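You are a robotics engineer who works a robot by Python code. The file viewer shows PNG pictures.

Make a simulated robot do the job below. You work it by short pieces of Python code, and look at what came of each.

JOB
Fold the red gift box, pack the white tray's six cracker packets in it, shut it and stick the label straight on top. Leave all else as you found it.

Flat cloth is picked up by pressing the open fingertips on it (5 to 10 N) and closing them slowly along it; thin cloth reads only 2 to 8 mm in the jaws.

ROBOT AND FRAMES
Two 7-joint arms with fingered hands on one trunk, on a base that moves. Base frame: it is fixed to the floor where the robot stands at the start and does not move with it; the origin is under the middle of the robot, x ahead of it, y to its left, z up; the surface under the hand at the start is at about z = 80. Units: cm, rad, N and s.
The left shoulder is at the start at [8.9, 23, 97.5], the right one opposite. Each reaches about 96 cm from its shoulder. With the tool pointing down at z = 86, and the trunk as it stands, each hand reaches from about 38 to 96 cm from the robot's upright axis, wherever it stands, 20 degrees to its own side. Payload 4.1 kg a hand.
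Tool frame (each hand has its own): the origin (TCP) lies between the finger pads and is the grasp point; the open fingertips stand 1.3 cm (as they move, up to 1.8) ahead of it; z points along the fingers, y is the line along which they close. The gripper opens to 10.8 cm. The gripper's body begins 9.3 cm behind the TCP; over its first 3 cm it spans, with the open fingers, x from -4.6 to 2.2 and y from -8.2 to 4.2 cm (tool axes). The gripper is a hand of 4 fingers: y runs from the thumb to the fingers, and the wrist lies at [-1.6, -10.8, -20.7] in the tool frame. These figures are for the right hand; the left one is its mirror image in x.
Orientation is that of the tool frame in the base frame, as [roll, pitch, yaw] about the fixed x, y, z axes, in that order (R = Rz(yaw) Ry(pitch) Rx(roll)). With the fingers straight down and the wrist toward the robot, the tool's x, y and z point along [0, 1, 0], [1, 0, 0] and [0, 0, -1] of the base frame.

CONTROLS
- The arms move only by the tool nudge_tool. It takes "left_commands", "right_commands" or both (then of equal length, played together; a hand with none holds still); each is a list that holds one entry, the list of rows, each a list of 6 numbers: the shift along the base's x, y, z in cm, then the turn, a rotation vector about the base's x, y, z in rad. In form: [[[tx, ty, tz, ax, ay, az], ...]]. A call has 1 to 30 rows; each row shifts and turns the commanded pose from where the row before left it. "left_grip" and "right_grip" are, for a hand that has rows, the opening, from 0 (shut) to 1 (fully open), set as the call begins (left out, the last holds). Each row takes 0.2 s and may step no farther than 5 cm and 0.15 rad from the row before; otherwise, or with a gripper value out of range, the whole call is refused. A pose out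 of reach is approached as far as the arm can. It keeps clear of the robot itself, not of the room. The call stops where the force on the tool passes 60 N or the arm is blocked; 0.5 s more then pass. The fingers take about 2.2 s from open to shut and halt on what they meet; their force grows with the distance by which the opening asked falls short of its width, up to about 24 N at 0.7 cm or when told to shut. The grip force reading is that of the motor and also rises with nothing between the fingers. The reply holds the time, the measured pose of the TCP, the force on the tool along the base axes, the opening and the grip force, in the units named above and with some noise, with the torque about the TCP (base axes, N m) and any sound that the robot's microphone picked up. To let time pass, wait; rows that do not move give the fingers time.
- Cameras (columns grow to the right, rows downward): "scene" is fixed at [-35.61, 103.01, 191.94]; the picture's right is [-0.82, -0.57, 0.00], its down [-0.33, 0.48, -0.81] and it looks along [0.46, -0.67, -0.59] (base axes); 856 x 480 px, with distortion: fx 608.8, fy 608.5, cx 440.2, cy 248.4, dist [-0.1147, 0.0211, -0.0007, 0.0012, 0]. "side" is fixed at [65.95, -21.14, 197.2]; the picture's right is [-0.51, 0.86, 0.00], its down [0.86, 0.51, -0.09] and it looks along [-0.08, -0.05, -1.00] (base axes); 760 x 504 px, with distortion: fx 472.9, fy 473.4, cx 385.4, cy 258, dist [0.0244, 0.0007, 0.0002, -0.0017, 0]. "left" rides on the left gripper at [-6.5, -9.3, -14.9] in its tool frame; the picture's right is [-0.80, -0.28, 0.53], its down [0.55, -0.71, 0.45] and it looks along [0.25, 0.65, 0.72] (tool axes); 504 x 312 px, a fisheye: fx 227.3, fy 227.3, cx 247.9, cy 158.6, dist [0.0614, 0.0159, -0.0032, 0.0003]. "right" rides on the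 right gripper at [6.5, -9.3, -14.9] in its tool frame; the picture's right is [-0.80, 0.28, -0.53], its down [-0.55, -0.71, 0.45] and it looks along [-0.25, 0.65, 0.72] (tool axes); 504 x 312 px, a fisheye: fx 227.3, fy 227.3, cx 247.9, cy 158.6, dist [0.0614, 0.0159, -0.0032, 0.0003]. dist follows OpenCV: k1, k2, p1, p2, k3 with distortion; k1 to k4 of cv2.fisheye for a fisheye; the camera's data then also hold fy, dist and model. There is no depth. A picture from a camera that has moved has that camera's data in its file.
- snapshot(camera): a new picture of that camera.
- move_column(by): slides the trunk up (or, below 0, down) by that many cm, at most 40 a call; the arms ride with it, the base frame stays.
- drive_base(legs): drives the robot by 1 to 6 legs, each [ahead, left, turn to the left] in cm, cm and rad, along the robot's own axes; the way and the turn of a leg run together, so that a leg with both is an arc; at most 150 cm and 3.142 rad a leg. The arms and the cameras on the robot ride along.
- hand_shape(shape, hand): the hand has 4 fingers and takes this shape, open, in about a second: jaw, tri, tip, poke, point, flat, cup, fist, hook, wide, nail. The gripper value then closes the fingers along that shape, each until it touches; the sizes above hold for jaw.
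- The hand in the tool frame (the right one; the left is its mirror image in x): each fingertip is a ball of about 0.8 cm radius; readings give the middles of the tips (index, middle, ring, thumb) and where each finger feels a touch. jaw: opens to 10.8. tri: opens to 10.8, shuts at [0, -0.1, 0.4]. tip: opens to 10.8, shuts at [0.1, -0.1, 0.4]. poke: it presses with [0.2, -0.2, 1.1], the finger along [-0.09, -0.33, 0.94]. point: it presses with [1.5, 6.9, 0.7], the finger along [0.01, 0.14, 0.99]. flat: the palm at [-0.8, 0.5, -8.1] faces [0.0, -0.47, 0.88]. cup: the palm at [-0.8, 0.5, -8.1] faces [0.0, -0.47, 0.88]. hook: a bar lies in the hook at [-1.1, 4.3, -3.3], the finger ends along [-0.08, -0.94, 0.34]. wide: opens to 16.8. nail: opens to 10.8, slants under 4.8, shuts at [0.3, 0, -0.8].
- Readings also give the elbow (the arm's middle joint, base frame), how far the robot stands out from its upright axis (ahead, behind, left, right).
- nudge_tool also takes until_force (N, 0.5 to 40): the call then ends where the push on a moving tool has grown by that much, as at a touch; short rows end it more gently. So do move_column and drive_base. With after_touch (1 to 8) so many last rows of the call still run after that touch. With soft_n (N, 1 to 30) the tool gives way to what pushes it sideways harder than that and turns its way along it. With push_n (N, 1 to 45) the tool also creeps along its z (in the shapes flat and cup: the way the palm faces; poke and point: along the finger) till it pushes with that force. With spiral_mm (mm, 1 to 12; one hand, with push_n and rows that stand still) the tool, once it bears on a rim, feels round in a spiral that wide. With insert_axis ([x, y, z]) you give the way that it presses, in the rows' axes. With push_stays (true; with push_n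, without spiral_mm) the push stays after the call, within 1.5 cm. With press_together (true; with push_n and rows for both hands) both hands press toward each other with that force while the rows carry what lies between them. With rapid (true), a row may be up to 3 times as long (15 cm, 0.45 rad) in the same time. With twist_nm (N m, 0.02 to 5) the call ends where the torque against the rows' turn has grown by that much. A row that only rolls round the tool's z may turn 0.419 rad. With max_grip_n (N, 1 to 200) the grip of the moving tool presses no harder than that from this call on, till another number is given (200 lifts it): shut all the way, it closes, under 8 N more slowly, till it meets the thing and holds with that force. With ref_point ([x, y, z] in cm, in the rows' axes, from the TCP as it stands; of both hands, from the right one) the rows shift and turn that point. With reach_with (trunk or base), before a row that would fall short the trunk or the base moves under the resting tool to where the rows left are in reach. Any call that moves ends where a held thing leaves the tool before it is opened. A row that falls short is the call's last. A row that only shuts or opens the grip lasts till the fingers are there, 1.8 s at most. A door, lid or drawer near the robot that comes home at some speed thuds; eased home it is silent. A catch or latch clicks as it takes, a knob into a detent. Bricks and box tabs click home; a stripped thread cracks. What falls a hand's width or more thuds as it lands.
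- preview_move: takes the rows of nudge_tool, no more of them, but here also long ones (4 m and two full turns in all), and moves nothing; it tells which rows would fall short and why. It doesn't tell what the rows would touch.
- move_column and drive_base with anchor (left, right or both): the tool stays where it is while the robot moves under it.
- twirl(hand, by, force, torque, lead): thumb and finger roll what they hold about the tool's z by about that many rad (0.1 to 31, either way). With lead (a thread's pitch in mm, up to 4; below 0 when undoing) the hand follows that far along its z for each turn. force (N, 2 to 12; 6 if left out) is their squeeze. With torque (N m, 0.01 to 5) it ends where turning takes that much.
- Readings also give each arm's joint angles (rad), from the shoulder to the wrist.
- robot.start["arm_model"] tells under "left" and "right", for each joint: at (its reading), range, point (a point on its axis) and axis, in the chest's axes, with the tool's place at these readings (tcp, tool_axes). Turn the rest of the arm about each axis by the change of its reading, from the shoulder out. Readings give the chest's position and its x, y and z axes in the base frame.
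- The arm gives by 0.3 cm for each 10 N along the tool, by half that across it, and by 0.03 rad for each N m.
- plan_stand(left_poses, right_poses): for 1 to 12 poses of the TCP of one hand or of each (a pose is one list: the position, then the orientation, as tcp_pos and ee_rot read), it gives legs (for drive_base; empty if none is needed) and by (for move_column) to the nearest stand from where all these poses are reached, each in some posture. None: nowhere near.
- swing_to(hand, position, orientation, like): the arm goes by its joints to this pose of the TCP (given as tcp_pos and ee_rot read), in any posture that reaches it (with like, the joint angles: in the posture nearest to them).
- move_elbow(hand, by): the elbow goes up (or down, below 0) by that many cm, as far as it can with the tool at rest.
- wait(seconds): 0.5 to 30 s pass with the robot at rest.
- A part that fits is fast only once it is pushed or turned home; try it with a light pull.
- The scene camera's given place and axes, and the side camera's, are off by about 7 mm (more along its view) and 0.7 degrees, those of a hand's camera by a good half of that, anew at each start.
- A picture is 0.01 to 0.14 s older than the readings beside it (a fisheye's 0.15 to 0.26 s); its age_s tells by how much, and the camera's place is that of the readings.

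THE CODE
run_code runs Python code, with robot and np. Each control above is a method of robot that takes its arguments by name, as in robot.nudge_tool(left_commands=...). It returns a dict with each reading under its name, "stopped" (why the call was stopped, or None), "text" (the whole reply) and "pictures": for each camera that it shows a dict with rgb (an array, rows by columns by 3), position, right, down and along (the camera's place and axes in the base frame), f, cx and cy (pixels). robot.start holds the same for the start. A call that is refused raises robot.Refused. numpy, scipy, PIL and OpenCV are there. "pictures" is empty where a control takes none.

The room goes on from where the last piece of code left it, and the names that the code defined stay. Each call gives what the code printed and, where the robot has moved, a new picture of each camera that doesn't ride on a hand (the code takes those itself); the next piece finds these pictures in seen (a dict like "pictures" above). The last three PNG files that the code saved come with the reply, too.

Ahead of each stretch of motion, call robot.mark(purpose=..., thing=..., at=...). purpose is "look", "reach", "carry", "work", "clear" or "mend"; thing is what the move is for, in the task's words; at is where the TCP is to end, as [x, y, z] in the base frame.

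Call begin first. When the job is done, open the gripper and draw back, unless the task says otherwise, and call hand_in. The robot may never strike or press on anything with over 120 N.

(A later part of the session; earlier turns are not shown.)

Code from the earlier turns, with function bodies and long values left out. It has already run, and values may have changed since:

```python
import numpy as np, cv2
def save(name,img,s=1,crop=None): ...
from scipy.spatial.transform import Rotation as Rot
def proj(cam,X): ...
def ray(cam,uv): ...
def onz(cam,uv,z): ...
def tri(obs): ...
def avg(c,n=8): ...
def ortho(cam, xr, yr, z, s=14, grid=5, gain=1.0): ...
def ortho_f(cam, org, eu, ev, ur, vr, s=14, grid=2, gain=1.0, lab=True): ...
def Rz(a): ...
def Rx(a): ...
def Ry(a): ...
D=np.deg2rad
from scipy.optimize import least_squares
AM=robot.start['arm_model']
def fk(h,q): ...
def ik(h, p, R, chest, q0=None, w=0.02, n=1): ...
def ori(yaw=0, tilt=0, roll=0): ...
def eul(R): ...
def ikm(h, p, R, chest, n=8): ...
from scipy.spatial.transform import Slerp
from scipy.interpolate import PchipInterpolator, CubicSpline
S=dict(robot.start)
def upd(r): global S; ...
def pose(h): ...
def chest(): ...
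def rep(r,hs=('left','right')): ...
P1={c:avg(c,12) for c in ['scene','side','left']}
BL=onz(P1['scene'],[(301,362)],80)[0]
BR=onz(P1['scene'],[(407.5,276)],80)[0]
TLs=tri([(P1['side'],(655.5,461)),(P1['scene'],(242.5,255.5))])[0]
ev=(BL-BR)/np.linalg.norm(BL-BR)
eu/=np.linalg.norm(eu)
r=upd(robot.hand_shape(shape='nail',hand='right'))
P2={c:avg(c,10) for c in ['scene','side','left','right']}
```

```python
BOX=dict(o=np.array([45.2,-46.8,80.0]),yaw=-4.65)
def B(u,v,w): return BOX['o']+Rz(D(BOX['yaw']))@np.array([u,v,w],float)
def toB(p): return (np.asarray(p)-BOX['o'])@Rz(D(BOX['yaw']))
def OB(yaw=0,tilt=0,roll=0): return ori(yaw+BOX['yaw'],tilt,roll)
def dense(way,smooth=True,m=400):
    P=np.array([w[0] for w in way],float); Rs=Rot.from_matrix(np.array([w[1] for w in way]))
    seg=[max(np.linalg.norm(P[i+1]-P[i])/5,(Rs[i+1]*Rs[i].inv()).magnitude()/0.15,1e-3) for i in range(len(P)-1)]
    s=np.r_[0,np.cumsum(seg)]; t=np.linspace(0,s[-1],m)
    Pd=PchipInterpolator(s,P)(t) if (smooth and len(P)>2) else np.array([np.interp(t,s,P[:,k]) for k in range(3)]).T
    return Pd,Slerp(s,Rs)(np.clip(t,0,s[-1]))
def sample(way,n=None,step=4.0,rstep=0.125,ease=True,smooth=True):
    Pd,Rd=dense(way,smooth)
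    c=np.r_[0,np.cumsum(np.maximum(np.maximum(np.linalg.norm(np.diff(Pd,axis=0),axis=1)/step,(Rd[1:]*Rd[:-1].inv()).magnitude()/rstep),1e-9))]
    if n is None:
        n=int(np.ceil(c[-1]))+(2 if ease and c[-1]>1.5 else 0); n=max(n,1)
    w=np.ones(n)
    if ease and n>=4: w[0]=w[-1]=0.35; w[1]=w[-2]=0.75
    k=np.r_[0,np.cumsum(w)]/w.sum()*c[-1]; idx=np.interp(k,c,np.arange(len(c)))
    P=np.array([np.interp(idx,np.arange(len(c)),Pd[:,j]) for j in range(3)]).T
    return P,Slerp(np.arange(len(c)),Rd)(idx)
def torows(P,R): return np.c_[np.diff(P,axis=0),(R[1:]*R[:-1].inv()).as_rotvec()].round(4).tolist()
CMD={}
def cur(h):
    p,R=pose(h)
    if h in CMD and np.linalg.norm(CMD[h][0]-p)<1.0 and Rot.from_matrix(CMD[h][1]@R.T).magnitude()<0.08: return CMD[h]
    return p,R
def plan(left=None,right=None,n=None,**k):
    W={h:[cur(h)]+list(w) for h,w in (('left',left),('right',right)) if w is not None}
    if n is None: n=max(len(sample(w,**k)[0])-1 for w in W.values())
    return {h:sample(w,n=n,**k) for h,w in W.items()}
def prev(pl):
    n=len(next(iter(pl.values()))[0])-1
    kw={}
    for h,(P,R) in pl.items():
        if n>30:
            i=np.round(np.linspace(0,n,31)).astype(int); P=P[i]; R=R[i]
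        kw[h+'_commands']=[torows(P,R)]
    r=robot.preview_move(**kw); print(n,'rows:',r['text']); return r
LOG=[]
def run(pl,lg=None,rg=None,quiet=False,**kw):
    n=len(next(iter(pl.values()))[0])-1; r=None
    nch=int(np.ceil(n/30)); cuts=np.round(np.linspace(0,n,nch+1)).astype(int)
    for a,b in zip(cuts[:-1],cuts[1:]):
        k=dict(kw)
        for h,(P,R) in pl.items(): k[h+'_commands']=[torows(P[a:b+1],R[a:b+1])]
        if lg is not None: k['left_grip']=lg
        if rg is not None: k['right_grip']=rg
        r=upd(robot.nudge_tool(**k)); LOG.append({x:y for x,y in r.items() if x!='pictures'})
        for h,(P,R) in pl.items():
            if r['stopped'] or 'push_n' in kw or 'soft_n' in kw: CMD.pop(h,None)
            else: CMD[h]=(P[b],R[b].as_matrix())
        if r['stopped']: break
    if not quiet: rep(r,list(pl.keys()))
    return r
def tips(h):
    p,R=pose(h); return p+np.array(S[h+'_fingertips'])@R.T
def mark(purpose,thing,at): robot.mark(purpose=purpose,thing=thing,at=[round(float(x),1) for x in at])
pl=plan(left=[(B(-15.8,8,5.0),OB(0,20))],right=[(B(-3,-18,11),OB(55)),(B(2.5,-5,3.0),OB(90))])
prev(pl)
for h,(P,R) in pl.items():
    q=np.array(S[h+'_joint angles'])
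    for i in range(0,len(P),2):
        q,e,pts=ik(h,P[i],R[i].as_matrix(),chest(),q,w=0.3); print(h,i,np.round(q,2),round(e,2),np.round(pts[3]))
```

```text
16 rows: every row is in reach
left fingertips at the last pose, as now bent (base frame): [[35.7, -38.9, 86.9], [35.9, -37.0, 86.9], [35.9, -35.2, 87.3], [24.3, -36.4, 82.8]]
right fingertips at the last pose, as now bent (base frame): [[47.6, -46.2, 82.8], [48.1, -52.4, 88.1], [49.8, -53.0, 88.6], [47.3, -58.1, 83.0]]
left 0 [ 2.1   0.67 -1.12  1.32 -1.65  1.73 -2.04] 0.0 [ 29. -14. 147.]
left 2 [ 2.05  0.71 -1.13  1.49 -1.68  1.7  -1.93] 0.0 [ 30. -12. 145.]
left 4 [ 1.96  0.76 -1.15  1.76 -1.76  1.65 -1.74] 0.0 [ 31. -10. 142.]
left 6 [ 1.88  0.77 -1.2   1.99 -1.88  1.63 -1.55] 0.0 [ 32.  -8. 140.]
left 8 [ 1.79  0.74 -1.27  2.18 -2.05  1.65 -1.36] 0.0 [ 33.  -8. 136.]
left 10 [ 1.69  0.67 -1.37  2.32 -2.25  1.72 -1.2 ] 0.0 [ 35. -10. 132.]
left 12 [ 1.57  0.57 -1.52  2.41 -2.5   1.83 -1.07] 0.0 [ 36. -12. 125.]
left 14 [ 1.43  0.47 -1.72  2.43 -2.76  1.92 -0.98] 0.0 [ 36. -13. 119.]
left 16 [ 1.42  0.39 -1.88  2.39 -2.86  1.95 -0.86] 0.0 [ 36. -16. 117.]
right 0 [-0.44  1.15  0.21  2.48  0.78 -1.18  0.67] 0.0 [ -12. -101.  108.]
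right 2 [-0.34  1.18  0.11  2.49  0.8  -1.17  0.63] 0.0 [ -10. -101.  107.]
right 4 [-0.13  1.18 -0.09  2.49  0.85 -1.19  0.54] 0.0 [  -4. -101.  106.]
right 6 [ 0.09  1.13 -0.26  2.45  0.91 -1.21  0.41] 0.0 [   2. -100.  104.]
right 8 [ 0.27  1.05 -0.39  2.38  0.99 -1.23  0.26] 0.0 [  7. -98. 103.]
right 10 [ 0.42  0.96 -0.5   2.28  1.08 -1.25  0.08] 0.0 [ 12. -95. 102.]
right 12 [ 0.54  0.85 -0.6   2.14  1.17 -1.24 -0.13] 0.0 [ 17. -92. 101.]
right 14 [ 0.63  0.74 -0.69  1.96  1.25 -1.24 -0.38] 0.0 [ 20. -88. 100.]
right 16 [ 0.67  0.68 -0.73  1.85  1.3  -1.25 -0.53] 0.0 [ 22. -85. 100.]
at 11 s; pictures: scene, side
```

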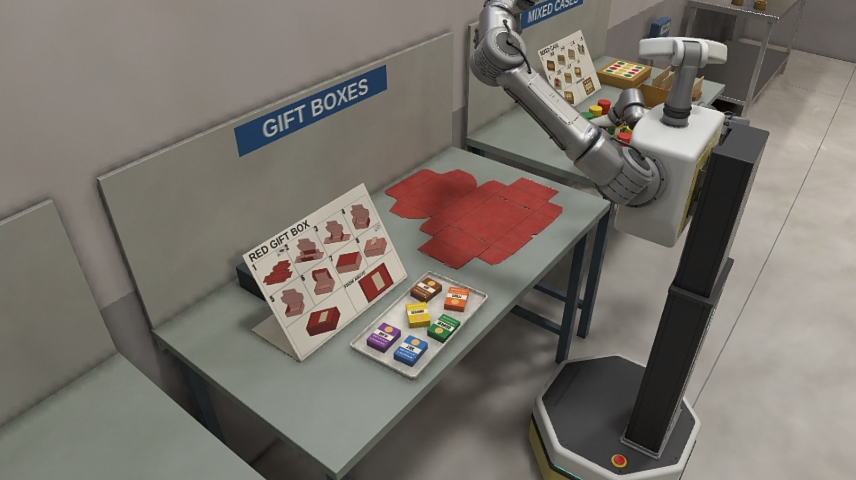

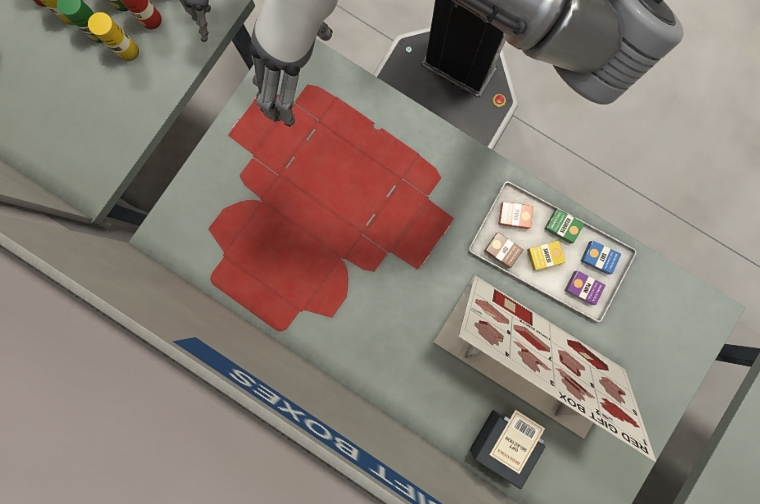

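```python
def ikb(h,p,R,q0,ch=None,w=0.3):
    lo,hi=np.array(AM[h]['range']).T; ch=ch or chest()
    pc=ch[1].T@(np.array(p)-ch[0]); Rc=ch[1].T@R
    def f(q):
        a,B_,_=fk(h,q); return np.r_[a-pc,20*Rot.from_matrix(B_@Rc.T).as_rotvec(),w*((q-(lo+hi)/2)/((hi-lo)/2))**3]
    s=least_squares(f,np.clip(q0,lo+.01,hi-.01),bounds=(lo,hi),max_nfev=80); q=s.x
    return q,np.linalg.norm(s.fun[:6]),np.min(np.minimum(q-lo,hi-q)),fk(h,q)[2]@ch[1].T+ch[0]
tp=B(-15.8,8,12); tR=OB(0,20)
for q0 in ([0.2,0.3,-0.8,2.2,-0.4,-1.4,0.8],[1.0,0.7,-1.2,2.3,0.5,-1.6,1.4]):
    q,e,m,pts=ikb('left',tp,tR,q0); print(np.round(q,2),e,m,np.round(pts[3]))
qa=np.array(S['left_joint angles']); c=chest()
for t in np.linspace(0,1,11):
    p,R,pts=fk('left',qa+(q-qa)*t); print(round(t,1),np.round(c[1]@p+c[0]),np.round(c[1]@pts[3]+c[0]),np.round(c[1]@pts[5]+c[0]),np.round((c[1]@R)[:,2],2))
for nm,p,R in [('scoop',B(-15,8,1.5),OB(0,20)),('over',B(-2,8,7),OB(0,20)),('hold',B(-7,3,1.4),OB(0,0)),('hold2',B(-7,3,1.4),OB(-20,0))]:
    qq,e,m,pts=ikb('left',p,R,q); print(nm,np.round(qq,2),round(e,2),round(m,2),np.round(pts[3]))
```

```text
[-0.09 -0.02 -0.96  2.43 -0.74 -1.56  0.49] 0.007746885968606299 0.08601975684744634 [ -5. -21.  83.]
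[-0.09 -0.02 -0.96  2.43 -0.74 -1.56  0.49] 0.007746896440314157 0.08601738086915756 [ -5. -21.  83.]
0.0 [ 46. -46. 137.] [ 29. -14. 147.] [ 35. -45. 158.] [ 0. -0. -1.]
0.1 [ 45. -55. 127.] [ 33. -14. 139.] [ 38. -46. 147.] [-0.2  -0.34 -0.92]
0.2 [ 39. -63. 121.] [ 36. -14. 130.] [ 39. -47. 137.] [-0.45 -0.64 -0.62]
0.3 [ 33. -68. 120.] [ 37. -14. 121.] [ 37. -46. 129.] [-0.57 -0.81 -0.13]
0.4 [ 30. -69. 122.] [ 35. -14. 112.] [ 34. -46. 122.] [-0.41 -0.81  0.41]
0.5 [ 31. -67. 125.] [ 31. -14. 104.] [ 31. -45. 116.] [ 0.   -0.64  0.77]
0.6 [ 35. -61. 125.] [ 26. -15.  96.] [ 27. -44. 113.] [ 0.52 -0.37  0.77]
0.7 [ 40. -54. 120.] [ 19. -16.  90.] [ 23. -42. 110.] [ 0.9  -0.09  0.42]
0.8 [ 41. -47. 112.] [ 11. -17.  86.] [ 19. -40. 109.] [ 0.99  0.08 -0.13]
0.9 [ 38. -42. 101.] [  3. -19.  83.] [ 16. -37. 108.] [ 0.76  0.1  -0.64]
1.0 [ 30. -38.  92.] [ -5. -21.  83.] [ 13. -35. 108.] [ 0.34 -0.03 -0.94]
scoop [-0.13  0.2  -0.98  2.21 -0.73 -1.28  0.83] 0.0 0.31 [ -7. -13.  83.]
over [ 0.26  0.18 -0.84  2.09 -0.43 -1.44  0.83] 0.0 0.42 [  9. -14.  85.]
hold [ 0.39  0.18 -0.99  2.03 -0.14 -1.73  1.01] 0.0 0.28 [ 13. -15.  87.]
hold2 [ 0.66  0.49 -1.23  2.13  0.2  -1.47  1.12] 0.0 0.38 [22. -5. 95.]
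at 11 s; pictures: none, as the robot has not moved
```

```python
mark('reach','red gift box: front wall',B(-15.8,8,4))
r=upd(robot.hand_shape(shape='nail',hand='left'))
r=upd(robot.swing_to(hand='left',position=B(-16.5,8,10).round(2).tolist(),orientation=eul(OB(0,20)),like=[0.15,0.25,-1.05,2.42,-0.45,-1.6,0.8])); rep(r,['left']); print(r['left_elbow'])
CMD.clear()
if not r['stopped']:
    mark('reach','red gift box: floor',B(2.5,-5,3))
    pl=plan(left=[(B(-15.8,8,4.0),OB(0,20))],right=[(B(-3,-18,11),OB(55)),(B(2.5,-5,3.0),OB(90))])
    r=run(pl,lg=0.36); print(r['left_fingertips'],r['left_elbow'],r['right_elbow'])
    print(toB(tips('left')).round(2)); print(toB(tips('right')).round(2))
P3={c:avg(c,8) for c in ['left','right']}
save('a.png',P3['right'],2.5); save('b.png',P3['left'],2.5)
```

```text
t 17.0 stopped: None
  left [29.22, -37.44, 90.07] [2.79, -0.001, 1.487] F [-0.2, 0.4, 0.8] op 10.56 0.0 q [0.646, 0.524, -1.592, 2.496, -0.431, -1.997, 1.524]
[20.37, -3.99, 94.26]
t 20.8 stopped: None
  left [30.2, -37.49, 83.94] [2.798, 0.001, 1.491] F [-0.6, -0.8, -0.1] op 3.85 0.1 q [0.389, 0.517, -1.447, 2.33, -0.565, -1.728, 1.389]
  right [47.16, -51.99, 83.21] [3.139, -0.006, 3.056] F [-0.5, 0.6, 0.6] op 10.39 0.1 q [0.714, 0.735, -0.801, 1.874, 1.337, -1.173, -0.496]
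  | left joints allow a turn about the tool's z of: [2.618, -1.047] | right joints allow a turn about the tool's z of: [2.443, -2.967]
[[-0.18, 2.7, -0.79], [0.93, -0.44, -5.11], [2.71, -0.86, -6.0], [0.12, -2.84, -0.91]] [11.83, -2.61, 89.13] [22.69, -86.72, 101.13]
[[-13.43   7.89   5.59]
 [-17.84   9.     8.6 ]
 [-18.54  10.77   9.3 ]
 [-18.69   8.18   3.84]]
[[  2.42   0.9    2.82]
 [  3.44  -5.49   8.36]
 [  5.12  -5.66   9.18]
 [  3.1  -11.13   2.99]]
at 21 s; pictures: scene, side, a.png, b.png
```

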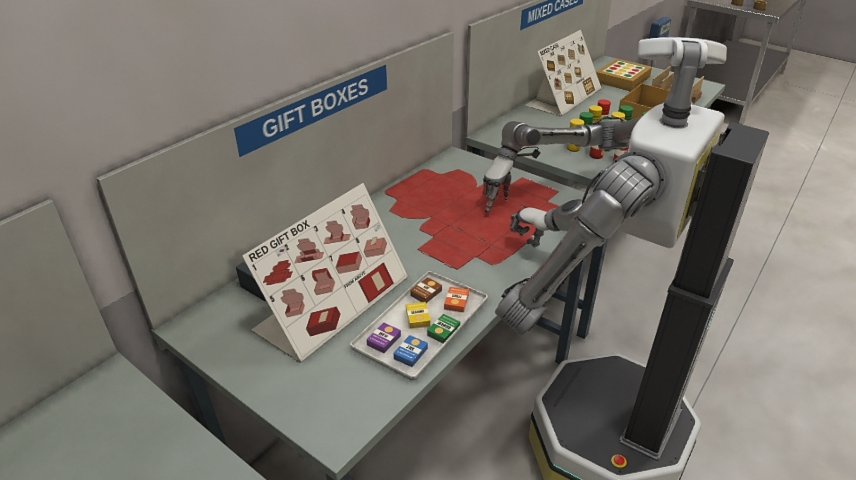

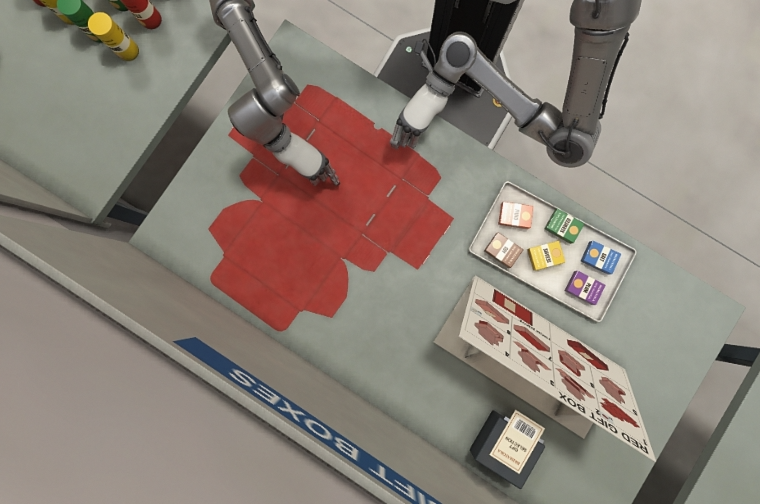

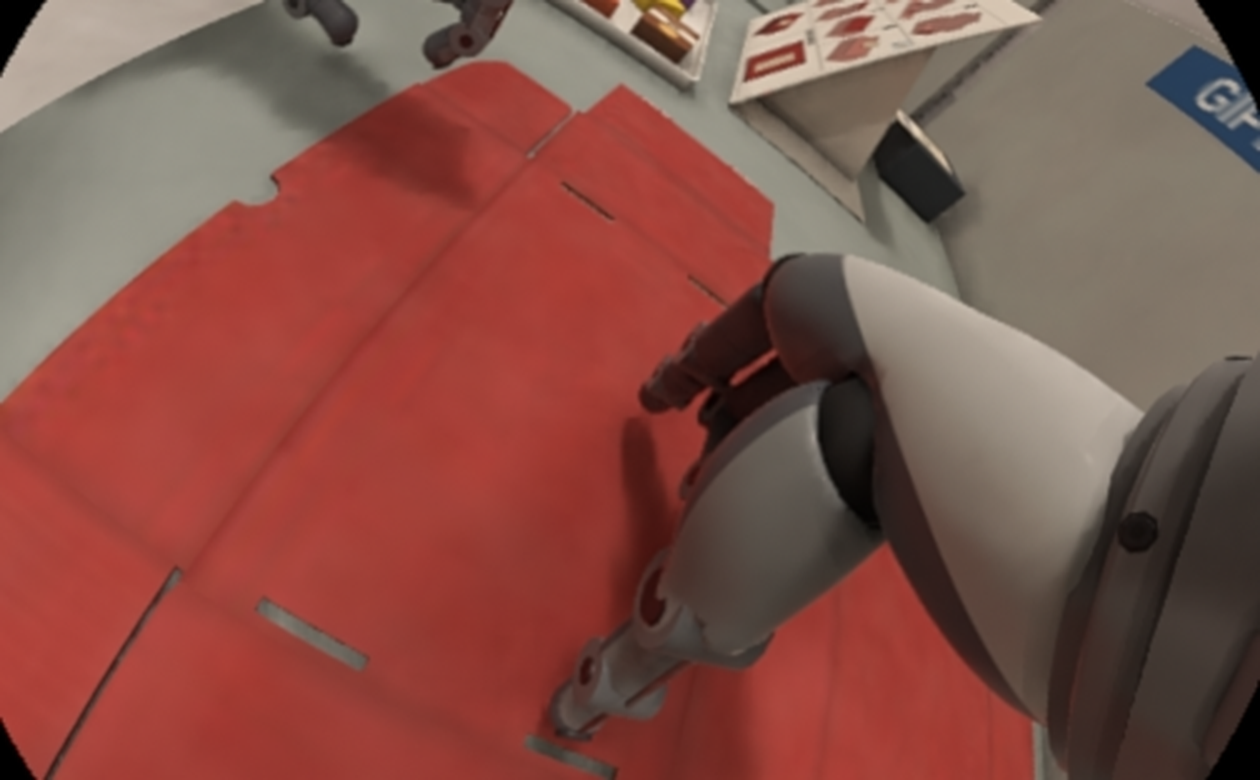

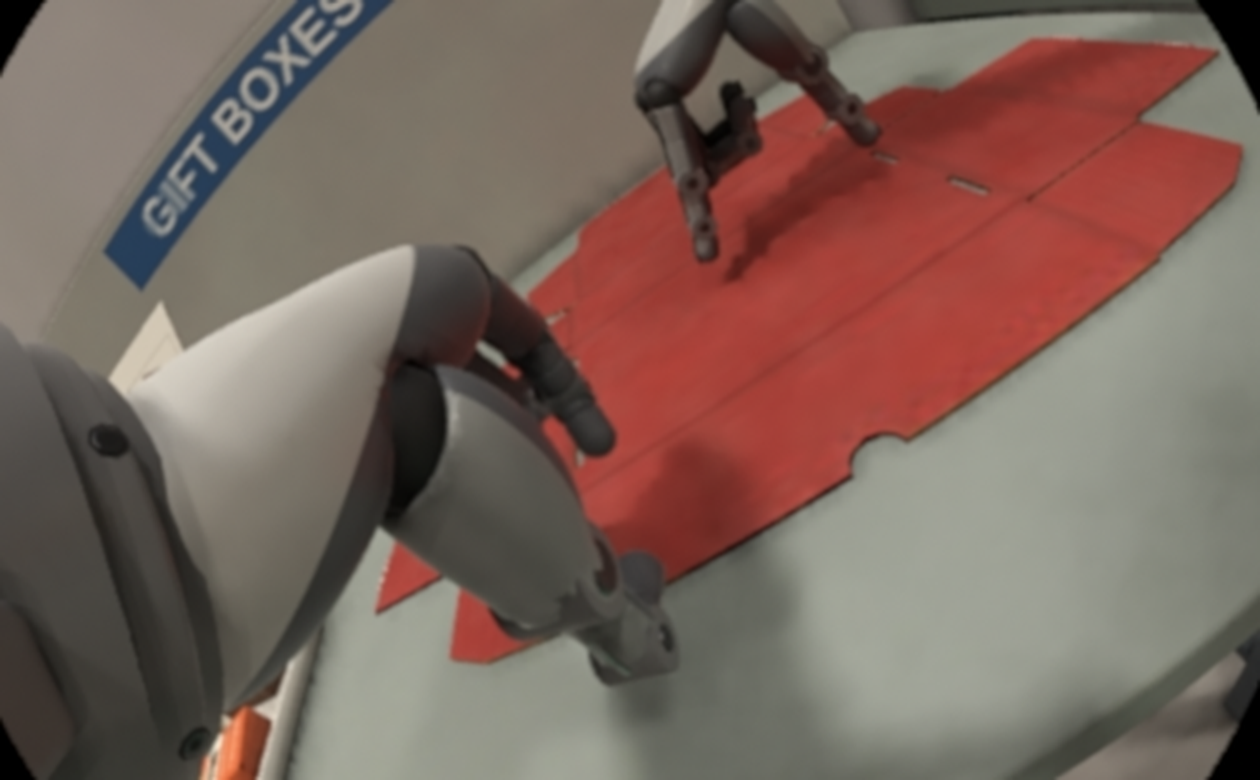

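```python
def zoom(cam,c,hw,hh=None,s=10,gain=1.6,pts=None,gam=1.0):
    hh=hh or hw; a=np.asarray(cam['rgb'],np.float32)
    us=np.arange(c[0]-hw,c[0]+hw,1/s,dtype=np.float32); vs=np.arange(c[1]-hh,c[1]+hh,1/s,dtype=np.float32)
    U,V=np.meshgrid(us,vs); im=cv2.remap(a,U,V,cv2.INTER_CUBIC)
    im=np.ascontiguousarray((np.clip(im*gain/255,0,1)**gam*255).astype(np.uint8))
    if pts is not None:
        for p in proj(cam,np.array(pts).reshape(-1,3)): cv2.circle(im,(int((p[0]-us[0])*s),int((p[1]-vs[0])*s)),3,(0,255,0),-1)
    return im
save('a.png',zoom(P3['right'],(155,25),60,28,12,1.8,tips('left')))
save('b.png',zoom(P3['left'],(250,215),60,65,8,1.8,tips('left')))
save('c.png',zoom(P3['left'],(312,55),55,58,9,1.8,tips('right')))
```

```text
at 21 s; pictures: a.png, b.png, c.png
```

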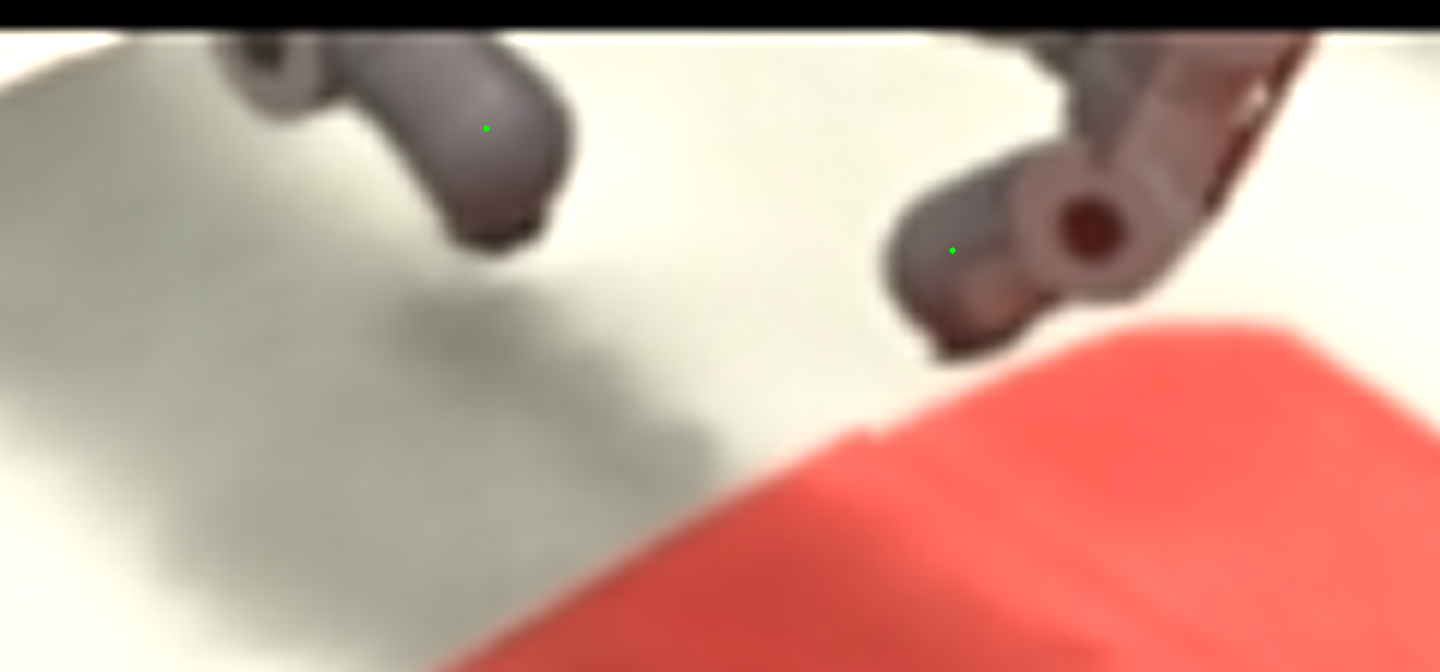

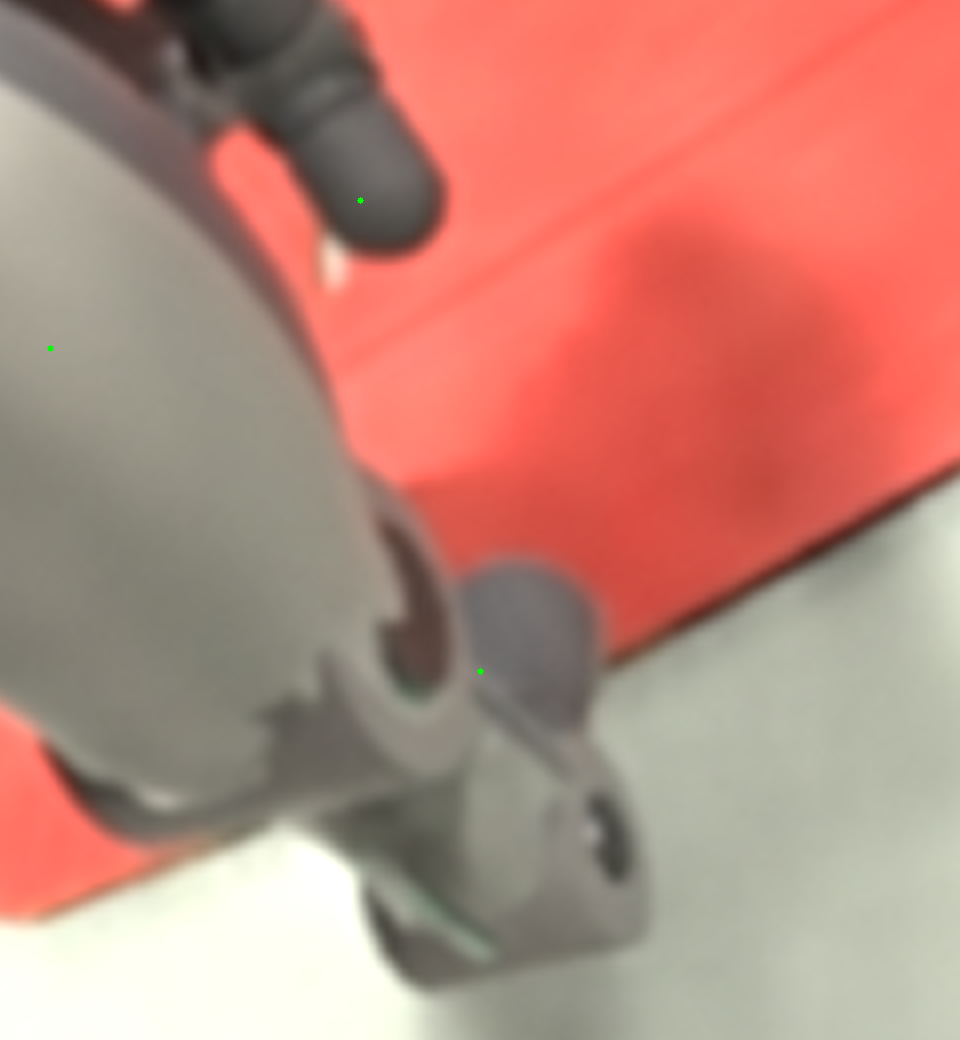

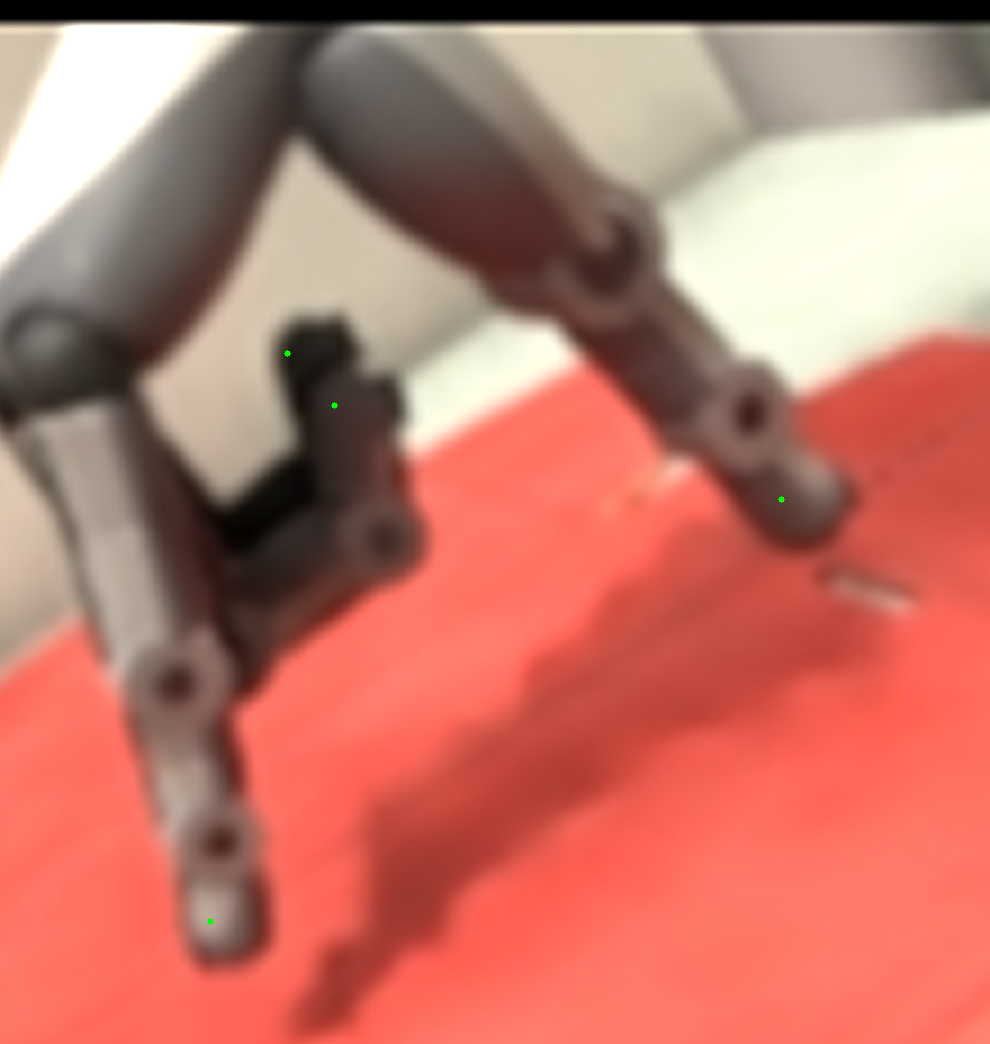

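```python
def sideview(cam,v,ur,wr,s=100,grid=0.5,gain=1.8):
    # seen from the right: +u to the right, w up
    Rb=Rz(D(BOX['yaw'])); return ortho_f(cam,B(0,v,0),Rb[:,2],-Rb[:,0],wr,(-ur[1],-ur[0]),s,grid,gain)
save('a.png',sideview(P3['right'],8.05,(-22,-10),(1.5,8),110))
mark('work','red gift box: hold the floor',B(2.5,-5,1.2))
p,R=cur('right')
r=run(plan(right=[(p+[0,0,-2.8],R)],step=0.35,ease=False),until_force=5); print(toB(tips('right')).round(2))
r=upd(robot.wait(seconds=0.5)); rep(r,['right'])
```

```text
t 23.0 stopped: stopped in row 8 (right hand): the force on the tool changed by as much as was asked; the commanded pose now lies on the row's line, as far along as the tool got
  right [47.16, -52.04, 81.23] [3.139, -0.004, 3.055] F [0.1, -0.3, 1.9] op 10.5 0.1 q [0.696, 0.721, -0.817, 1.843, 1.319, -1.152, -0.525]
  | right_touch: [[0.0, 6.22, 1.05], -, -, [-0.78, -6.23, 0.84]] | right joints allow a turn about the tool's z of: [2.443, -2.967] | stopped in row 8 (right hand): the force on the tool changed by as much as was asked; the commanded pose now lies on the row's line, as far along as the tool got
[[  2.37   1.11   0.91]
 [  3.44  -5.54   6.38]
 [  5.11  -5.71   7.21]
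 [  3.09 -11.18   1.01]]
t 23.5 stopped: None
  right [47.16, -52.05, 81.22] [3.139, -0.004, 3.056] F [-1.1, 0.2, 1.5] op 9.95 0.1 q [0.696, 0.721, -0.817, 1.843, 1.319, -1.152, -0.525]
  | left_mean force: [-0.13, 0.18, 0.15] | right_mean force: [-0.7, -0.55, 2.16] | right_touch: [[-0.03, 6.19, 0.93], -, -, [-0.85, -6.22, 0.95]]
at 23 s; pictures: scene, side, a.png
```

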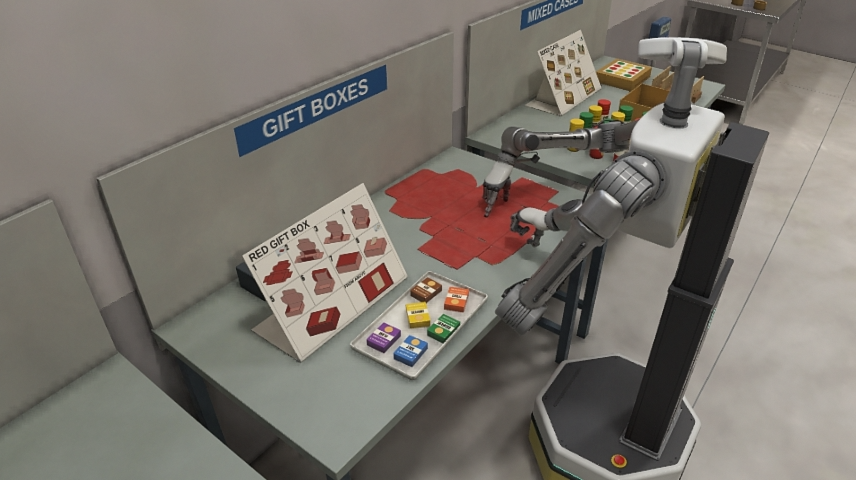

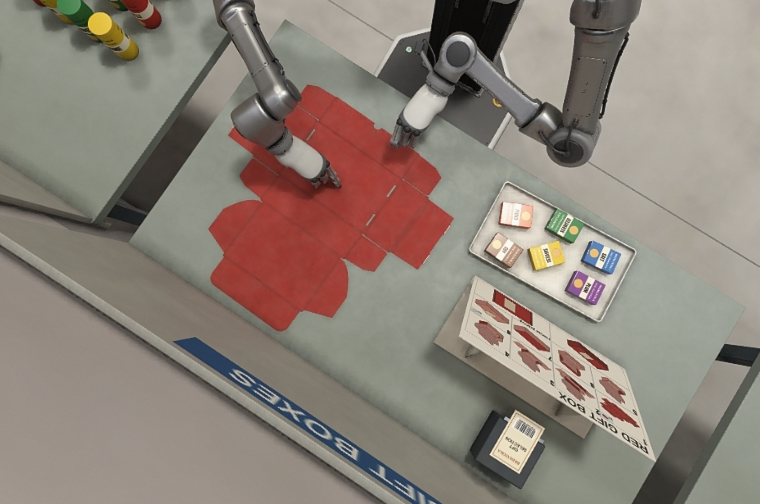

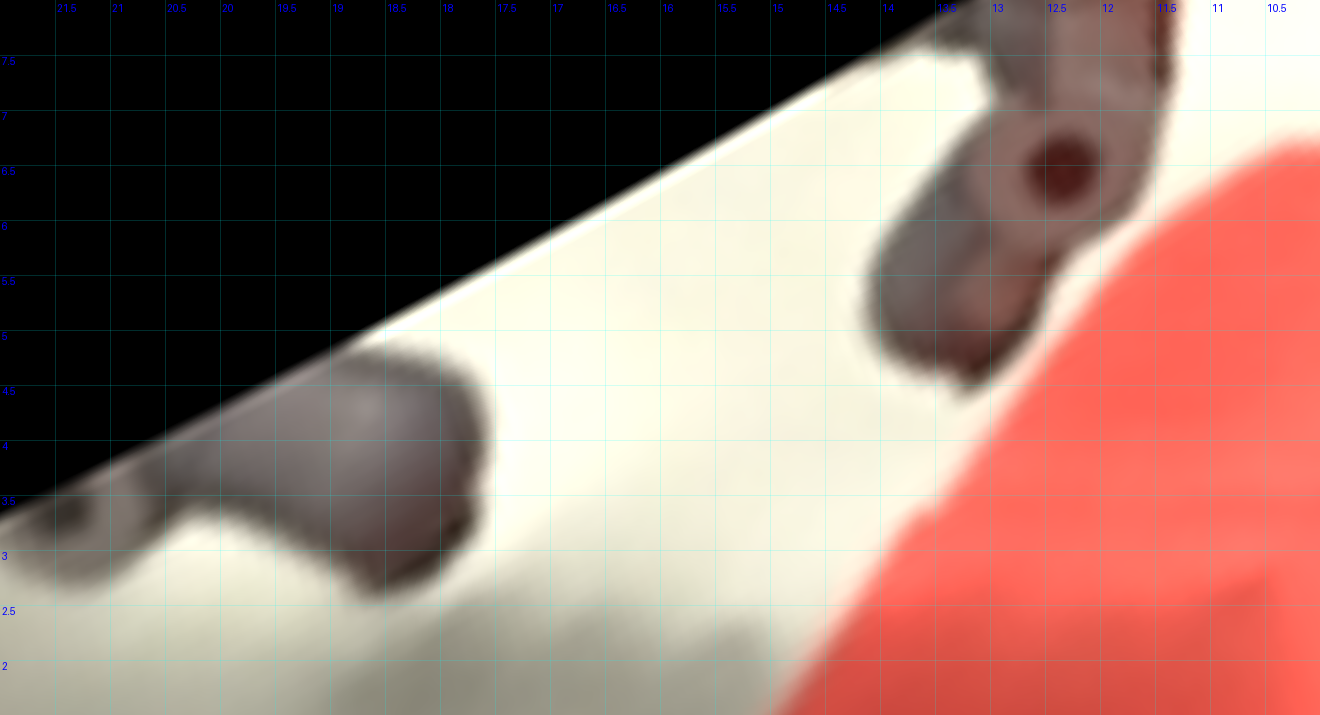

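```python
r=upd(robot.nudge_tool(right_commands=[[[0]*6]*3],push_n=9,push_stays=True)); rep(r,['right']); CMD.pop('right',None)
mark('reach','red gift box: front wall',B(-15.0,8,1.1))
p,R=cur('left')
r=run(plan(left=[(p+Rz(D(BOX['yaw']))@[0.6,0,-2.2],R),(p+Rz(D(BOX['yaw']))@[0.6,0,-3.5],R)],step=0.3,ease=False),until_force=2); print(toB(tips('left')).round(2))
P4={c:avg(c,8) for c in ['left','right']}
save('a.png',zoom(P4['right'],proj(P4['right'],tips('left')[3]),45,30,14,1.8,tips('left')))
save('b.png',zoom(P4['left'],(250,215),60,65,8,1.8,tips('left')))
save('c.png',ortho_f(P4['right'],B(0,0,0.18),Rz(D(BOX['yaw']))[:,0],Rz(D(BOX['yaw']))[:,1],(-20,2),(-16,16),40,1,1.4))
```

```text
t 24.8 stopped: None
  right [47.17, -51.99, 81.19] [-3.141, 0.0, 3.056] F [-0.6, 0.2, 7.2] op 10.2 0.1 q [0.698, 0.717, -0.819, 1.841, 1.316, -1.152, -0.524]
  | left_mean force: [0.21, 0.13, 0.33] | right_mean force: [-0.6, -0.4, 5.37] | right_still pressing with: 9 | right_touch: [[0.06, 6.03, 0.92], -, -, [-0.52, -6.48, 0.88]] | right joints allow a turn about the tool's z of: [2.443, -2.967]
t 27.8 stopped: stopped in row 12 (left hand): the force on the tool changed by as much as was asked; the commanded pose now lies on the row's line, as far along as the tool got
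  left [30.76, -37.56, 80.97] [2.798, 0.001, 1.491] F [0.8, 0.9, 1.2] op 3.85 0.1 q [0.363, 0.531, -1.443, 2.246, -0.579, -1.635, 1.433]
  | left_touch: [-, -, -, [-0.3, -3.31, -0.14]] | right_still pressing with: 9 | right_touch: [[-0.05, 6.04, 0.89], -, -, [-0.46, -6.57, 0.94]] | left joints allow a turn about the tool's z of: [2.618, -1.222] | stopped in row 12 (left hand): the force on the tool changed by as much as was asked; the commanded pose now lies on the row's line, as far along as the tool got
[[-12.87   7.86   2.62]
 [-17.28   8.97   5.63]
 [-17.98  10.75   6.33]
 [-18.12   8.15   0.87]]
at 28 s; pictures: scene, side, a.png, b.png, c.png
```

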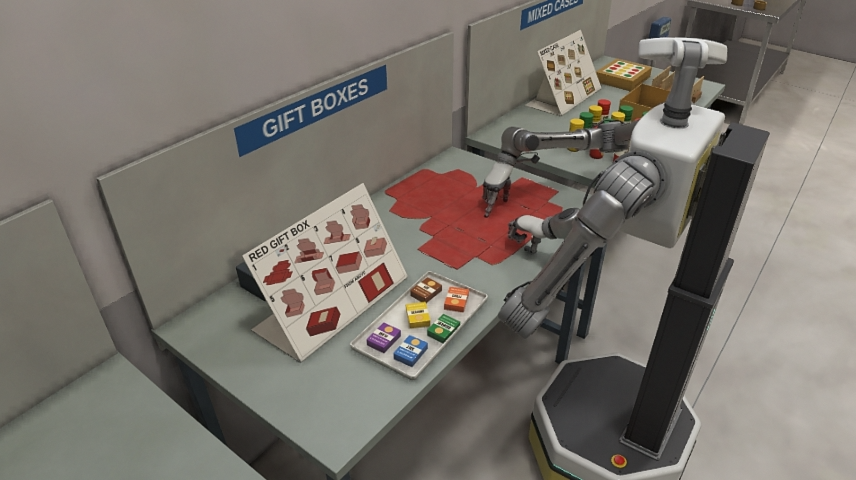

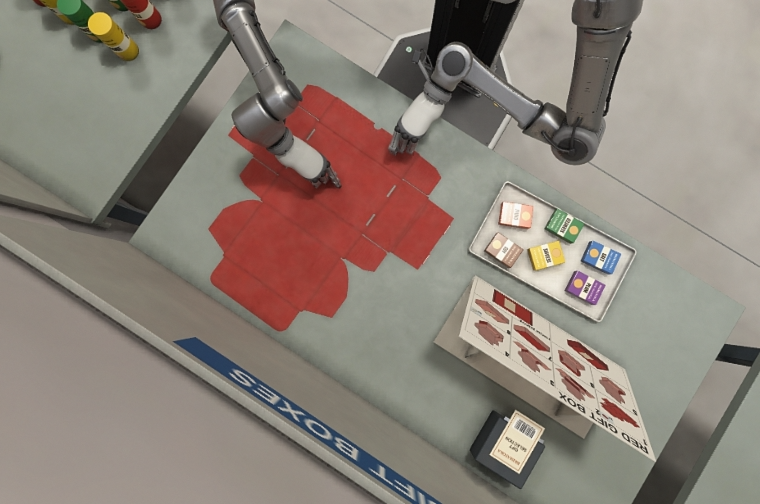

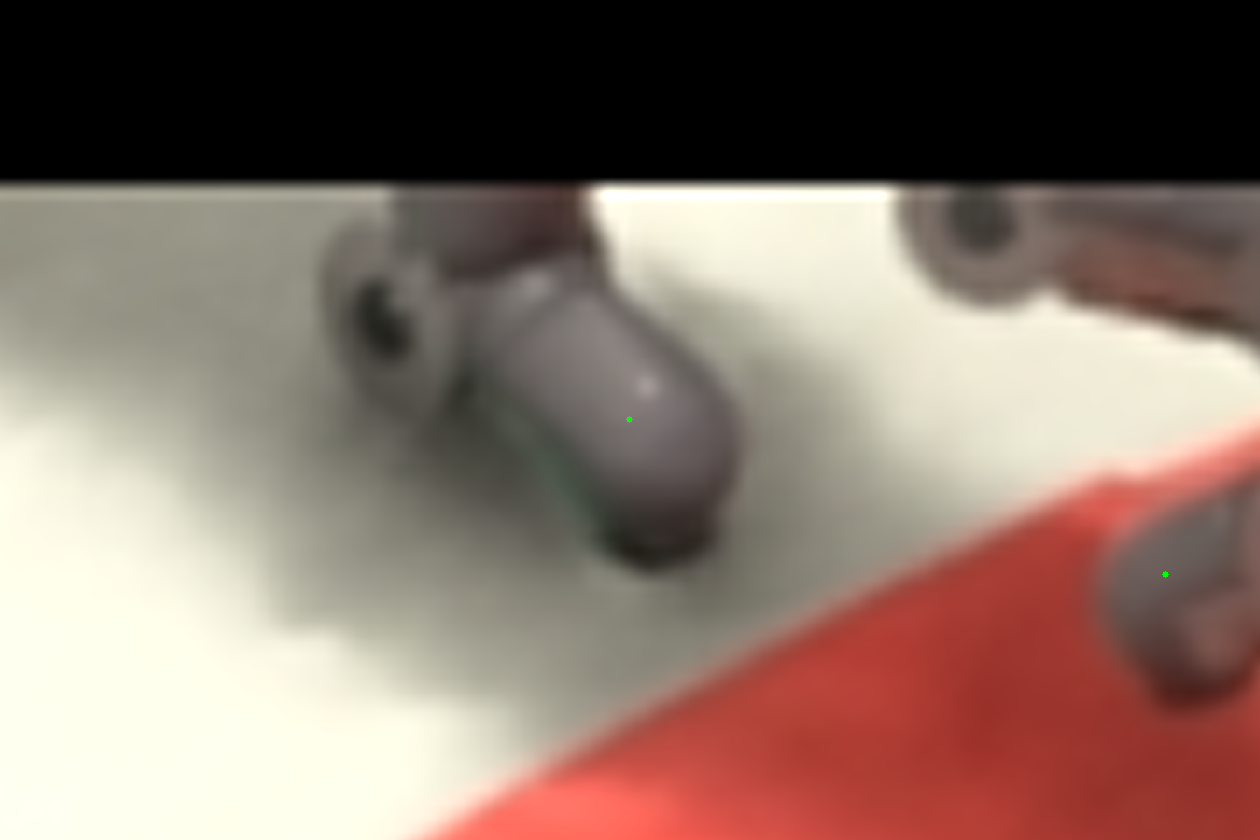

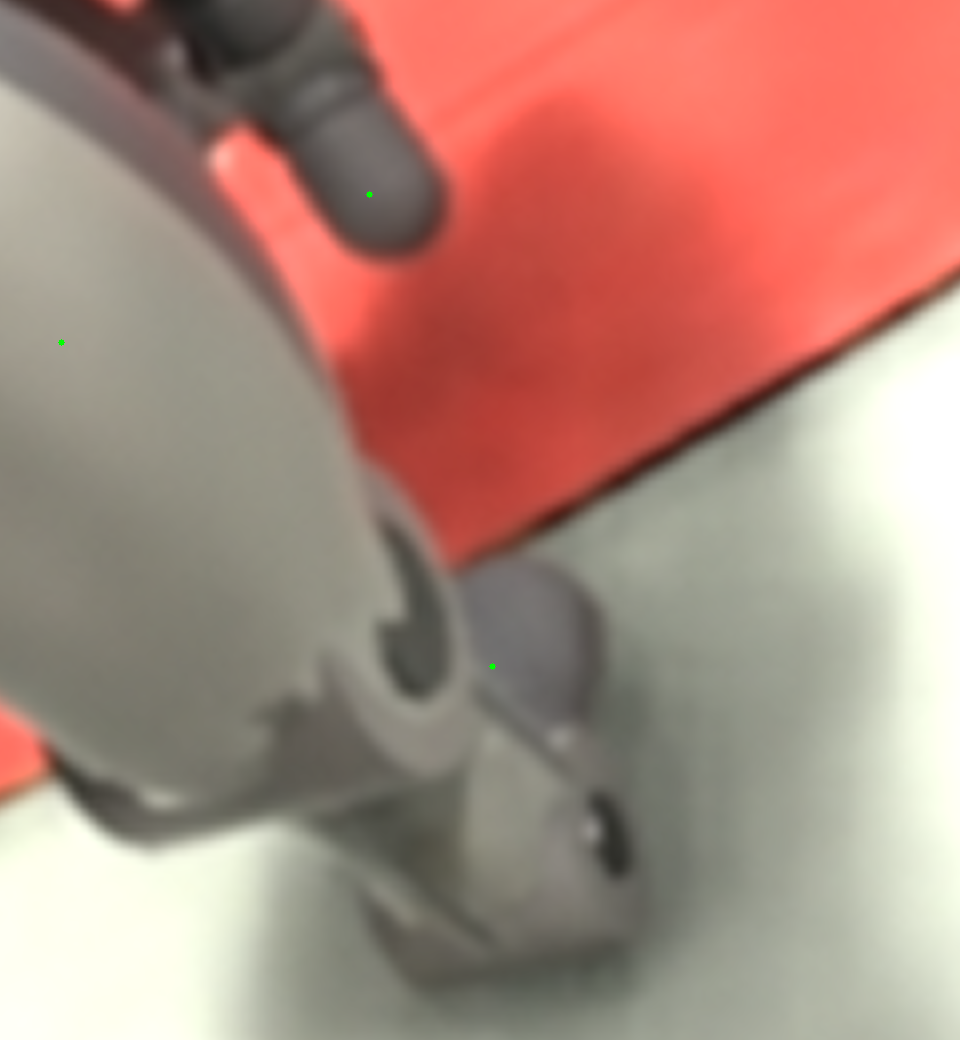

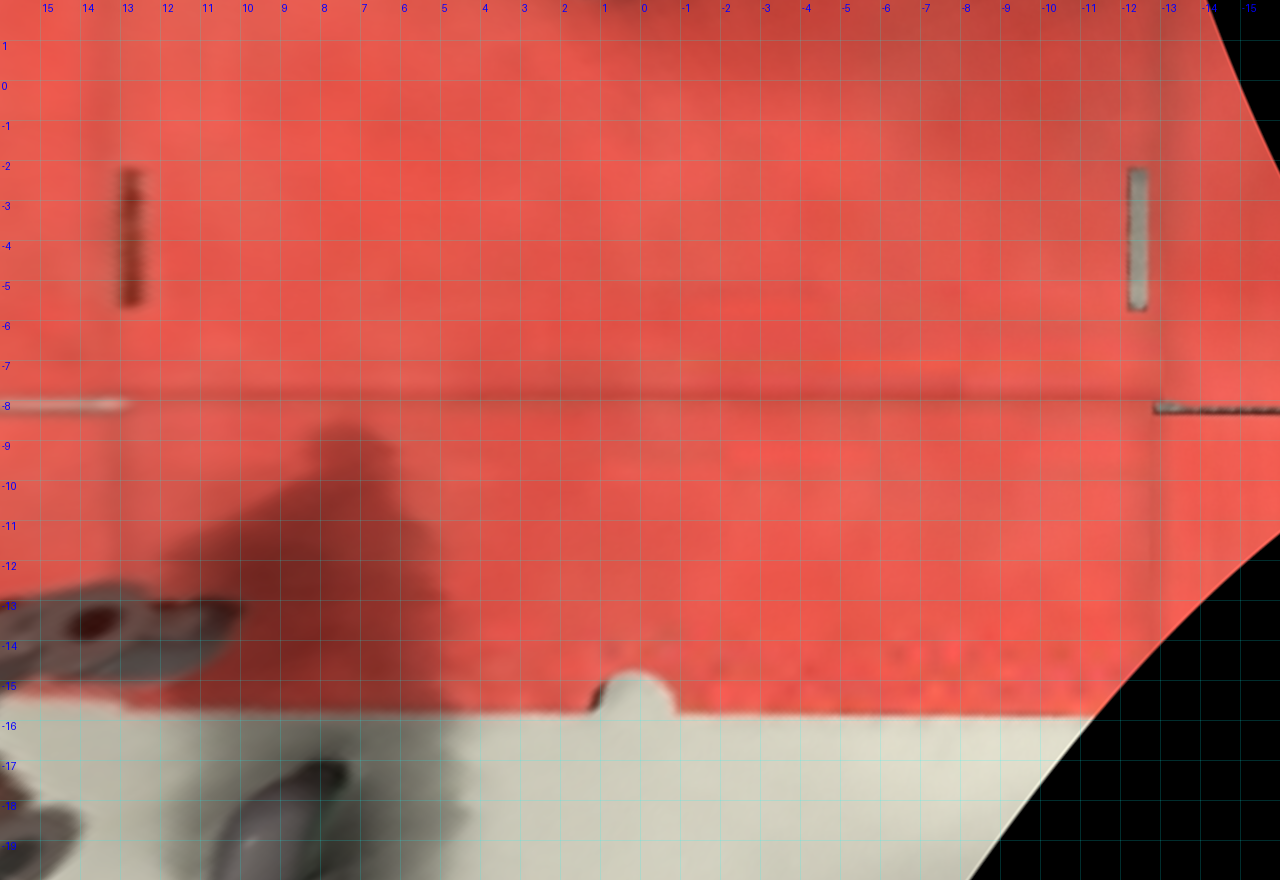

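```python
TH=np.array([0.12,-2.84,-0.91])
def at(pt_world,R,off): return (np.asarray(pt_world)-R@np.asarray(off),R)
def touch(h,r=None):
    t=(r or S).get(h+'_touch'); p,R=pose(h)
    return [None if not isinstance(x,(list,tuple)) else toB(p+R@np.array(x)).round(2).tolist() for x in t] if t else None
mark('work','red gift box: get under the front wall',B(-14,8,0.7))
R=OB(0,8)
r=run(plan(left=[at(B(-17.6,8.15,1.15),R,TH)],n=3))
p,R=cur('left')
r=upd(robot.nudge_tool(left_commands=[[[0]*6]*2],push_n=2.5)); CMD.pop('left',None); rep(r,['left']); print(toB(tips('left')).round(2),touch('left',r))
```

```text
t 29.0 stopped: None
  left [31.39, -37.67, 80.68] [3.001, 0.005, 1.49] F [-0.6, 0.4, -0.1] op 3.85 0.0 q [0.393, 0.499, -1.328, 2.29, -0.293, -1.71, 1.347]
  | right_still pressing with: 9 | right_touch: [[-0.09, 6.08, 0.9], -, -, [-0.47, -6.48, 0.87]] | left joints allow a turn about the tool's z of: [2.269, -0.873]
t 29.7 stopped: None
  left [31.31, -37.77, 80.57] [3.001, 0.003, 1.49] F [-0.4, 0.7, 0.3] op 3.85 0.0 q [0.393, 0.499, -1.33, 2.285, -0.295, -1.707, 1.347]
  | left_mean force: [0.21, 0.26, 0.26] | right_mean force: [-0.36, -0.25, 7.96] | right_still pressing with: 9 | right_touch: [[0.01, 6.11, 0.86], -, -, [-0.61, -6.54, 0.91]] | left joints allow a turn about the tool's z of: [2.269, -0.873]
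[[-12.01   7.7    1.73]
 [-15.73   8.82   5.57]
 [-16.27  10.6    6.38]
 [-17.52   7.99   1.07]] None
at 30 s; pictures: scene, side
```

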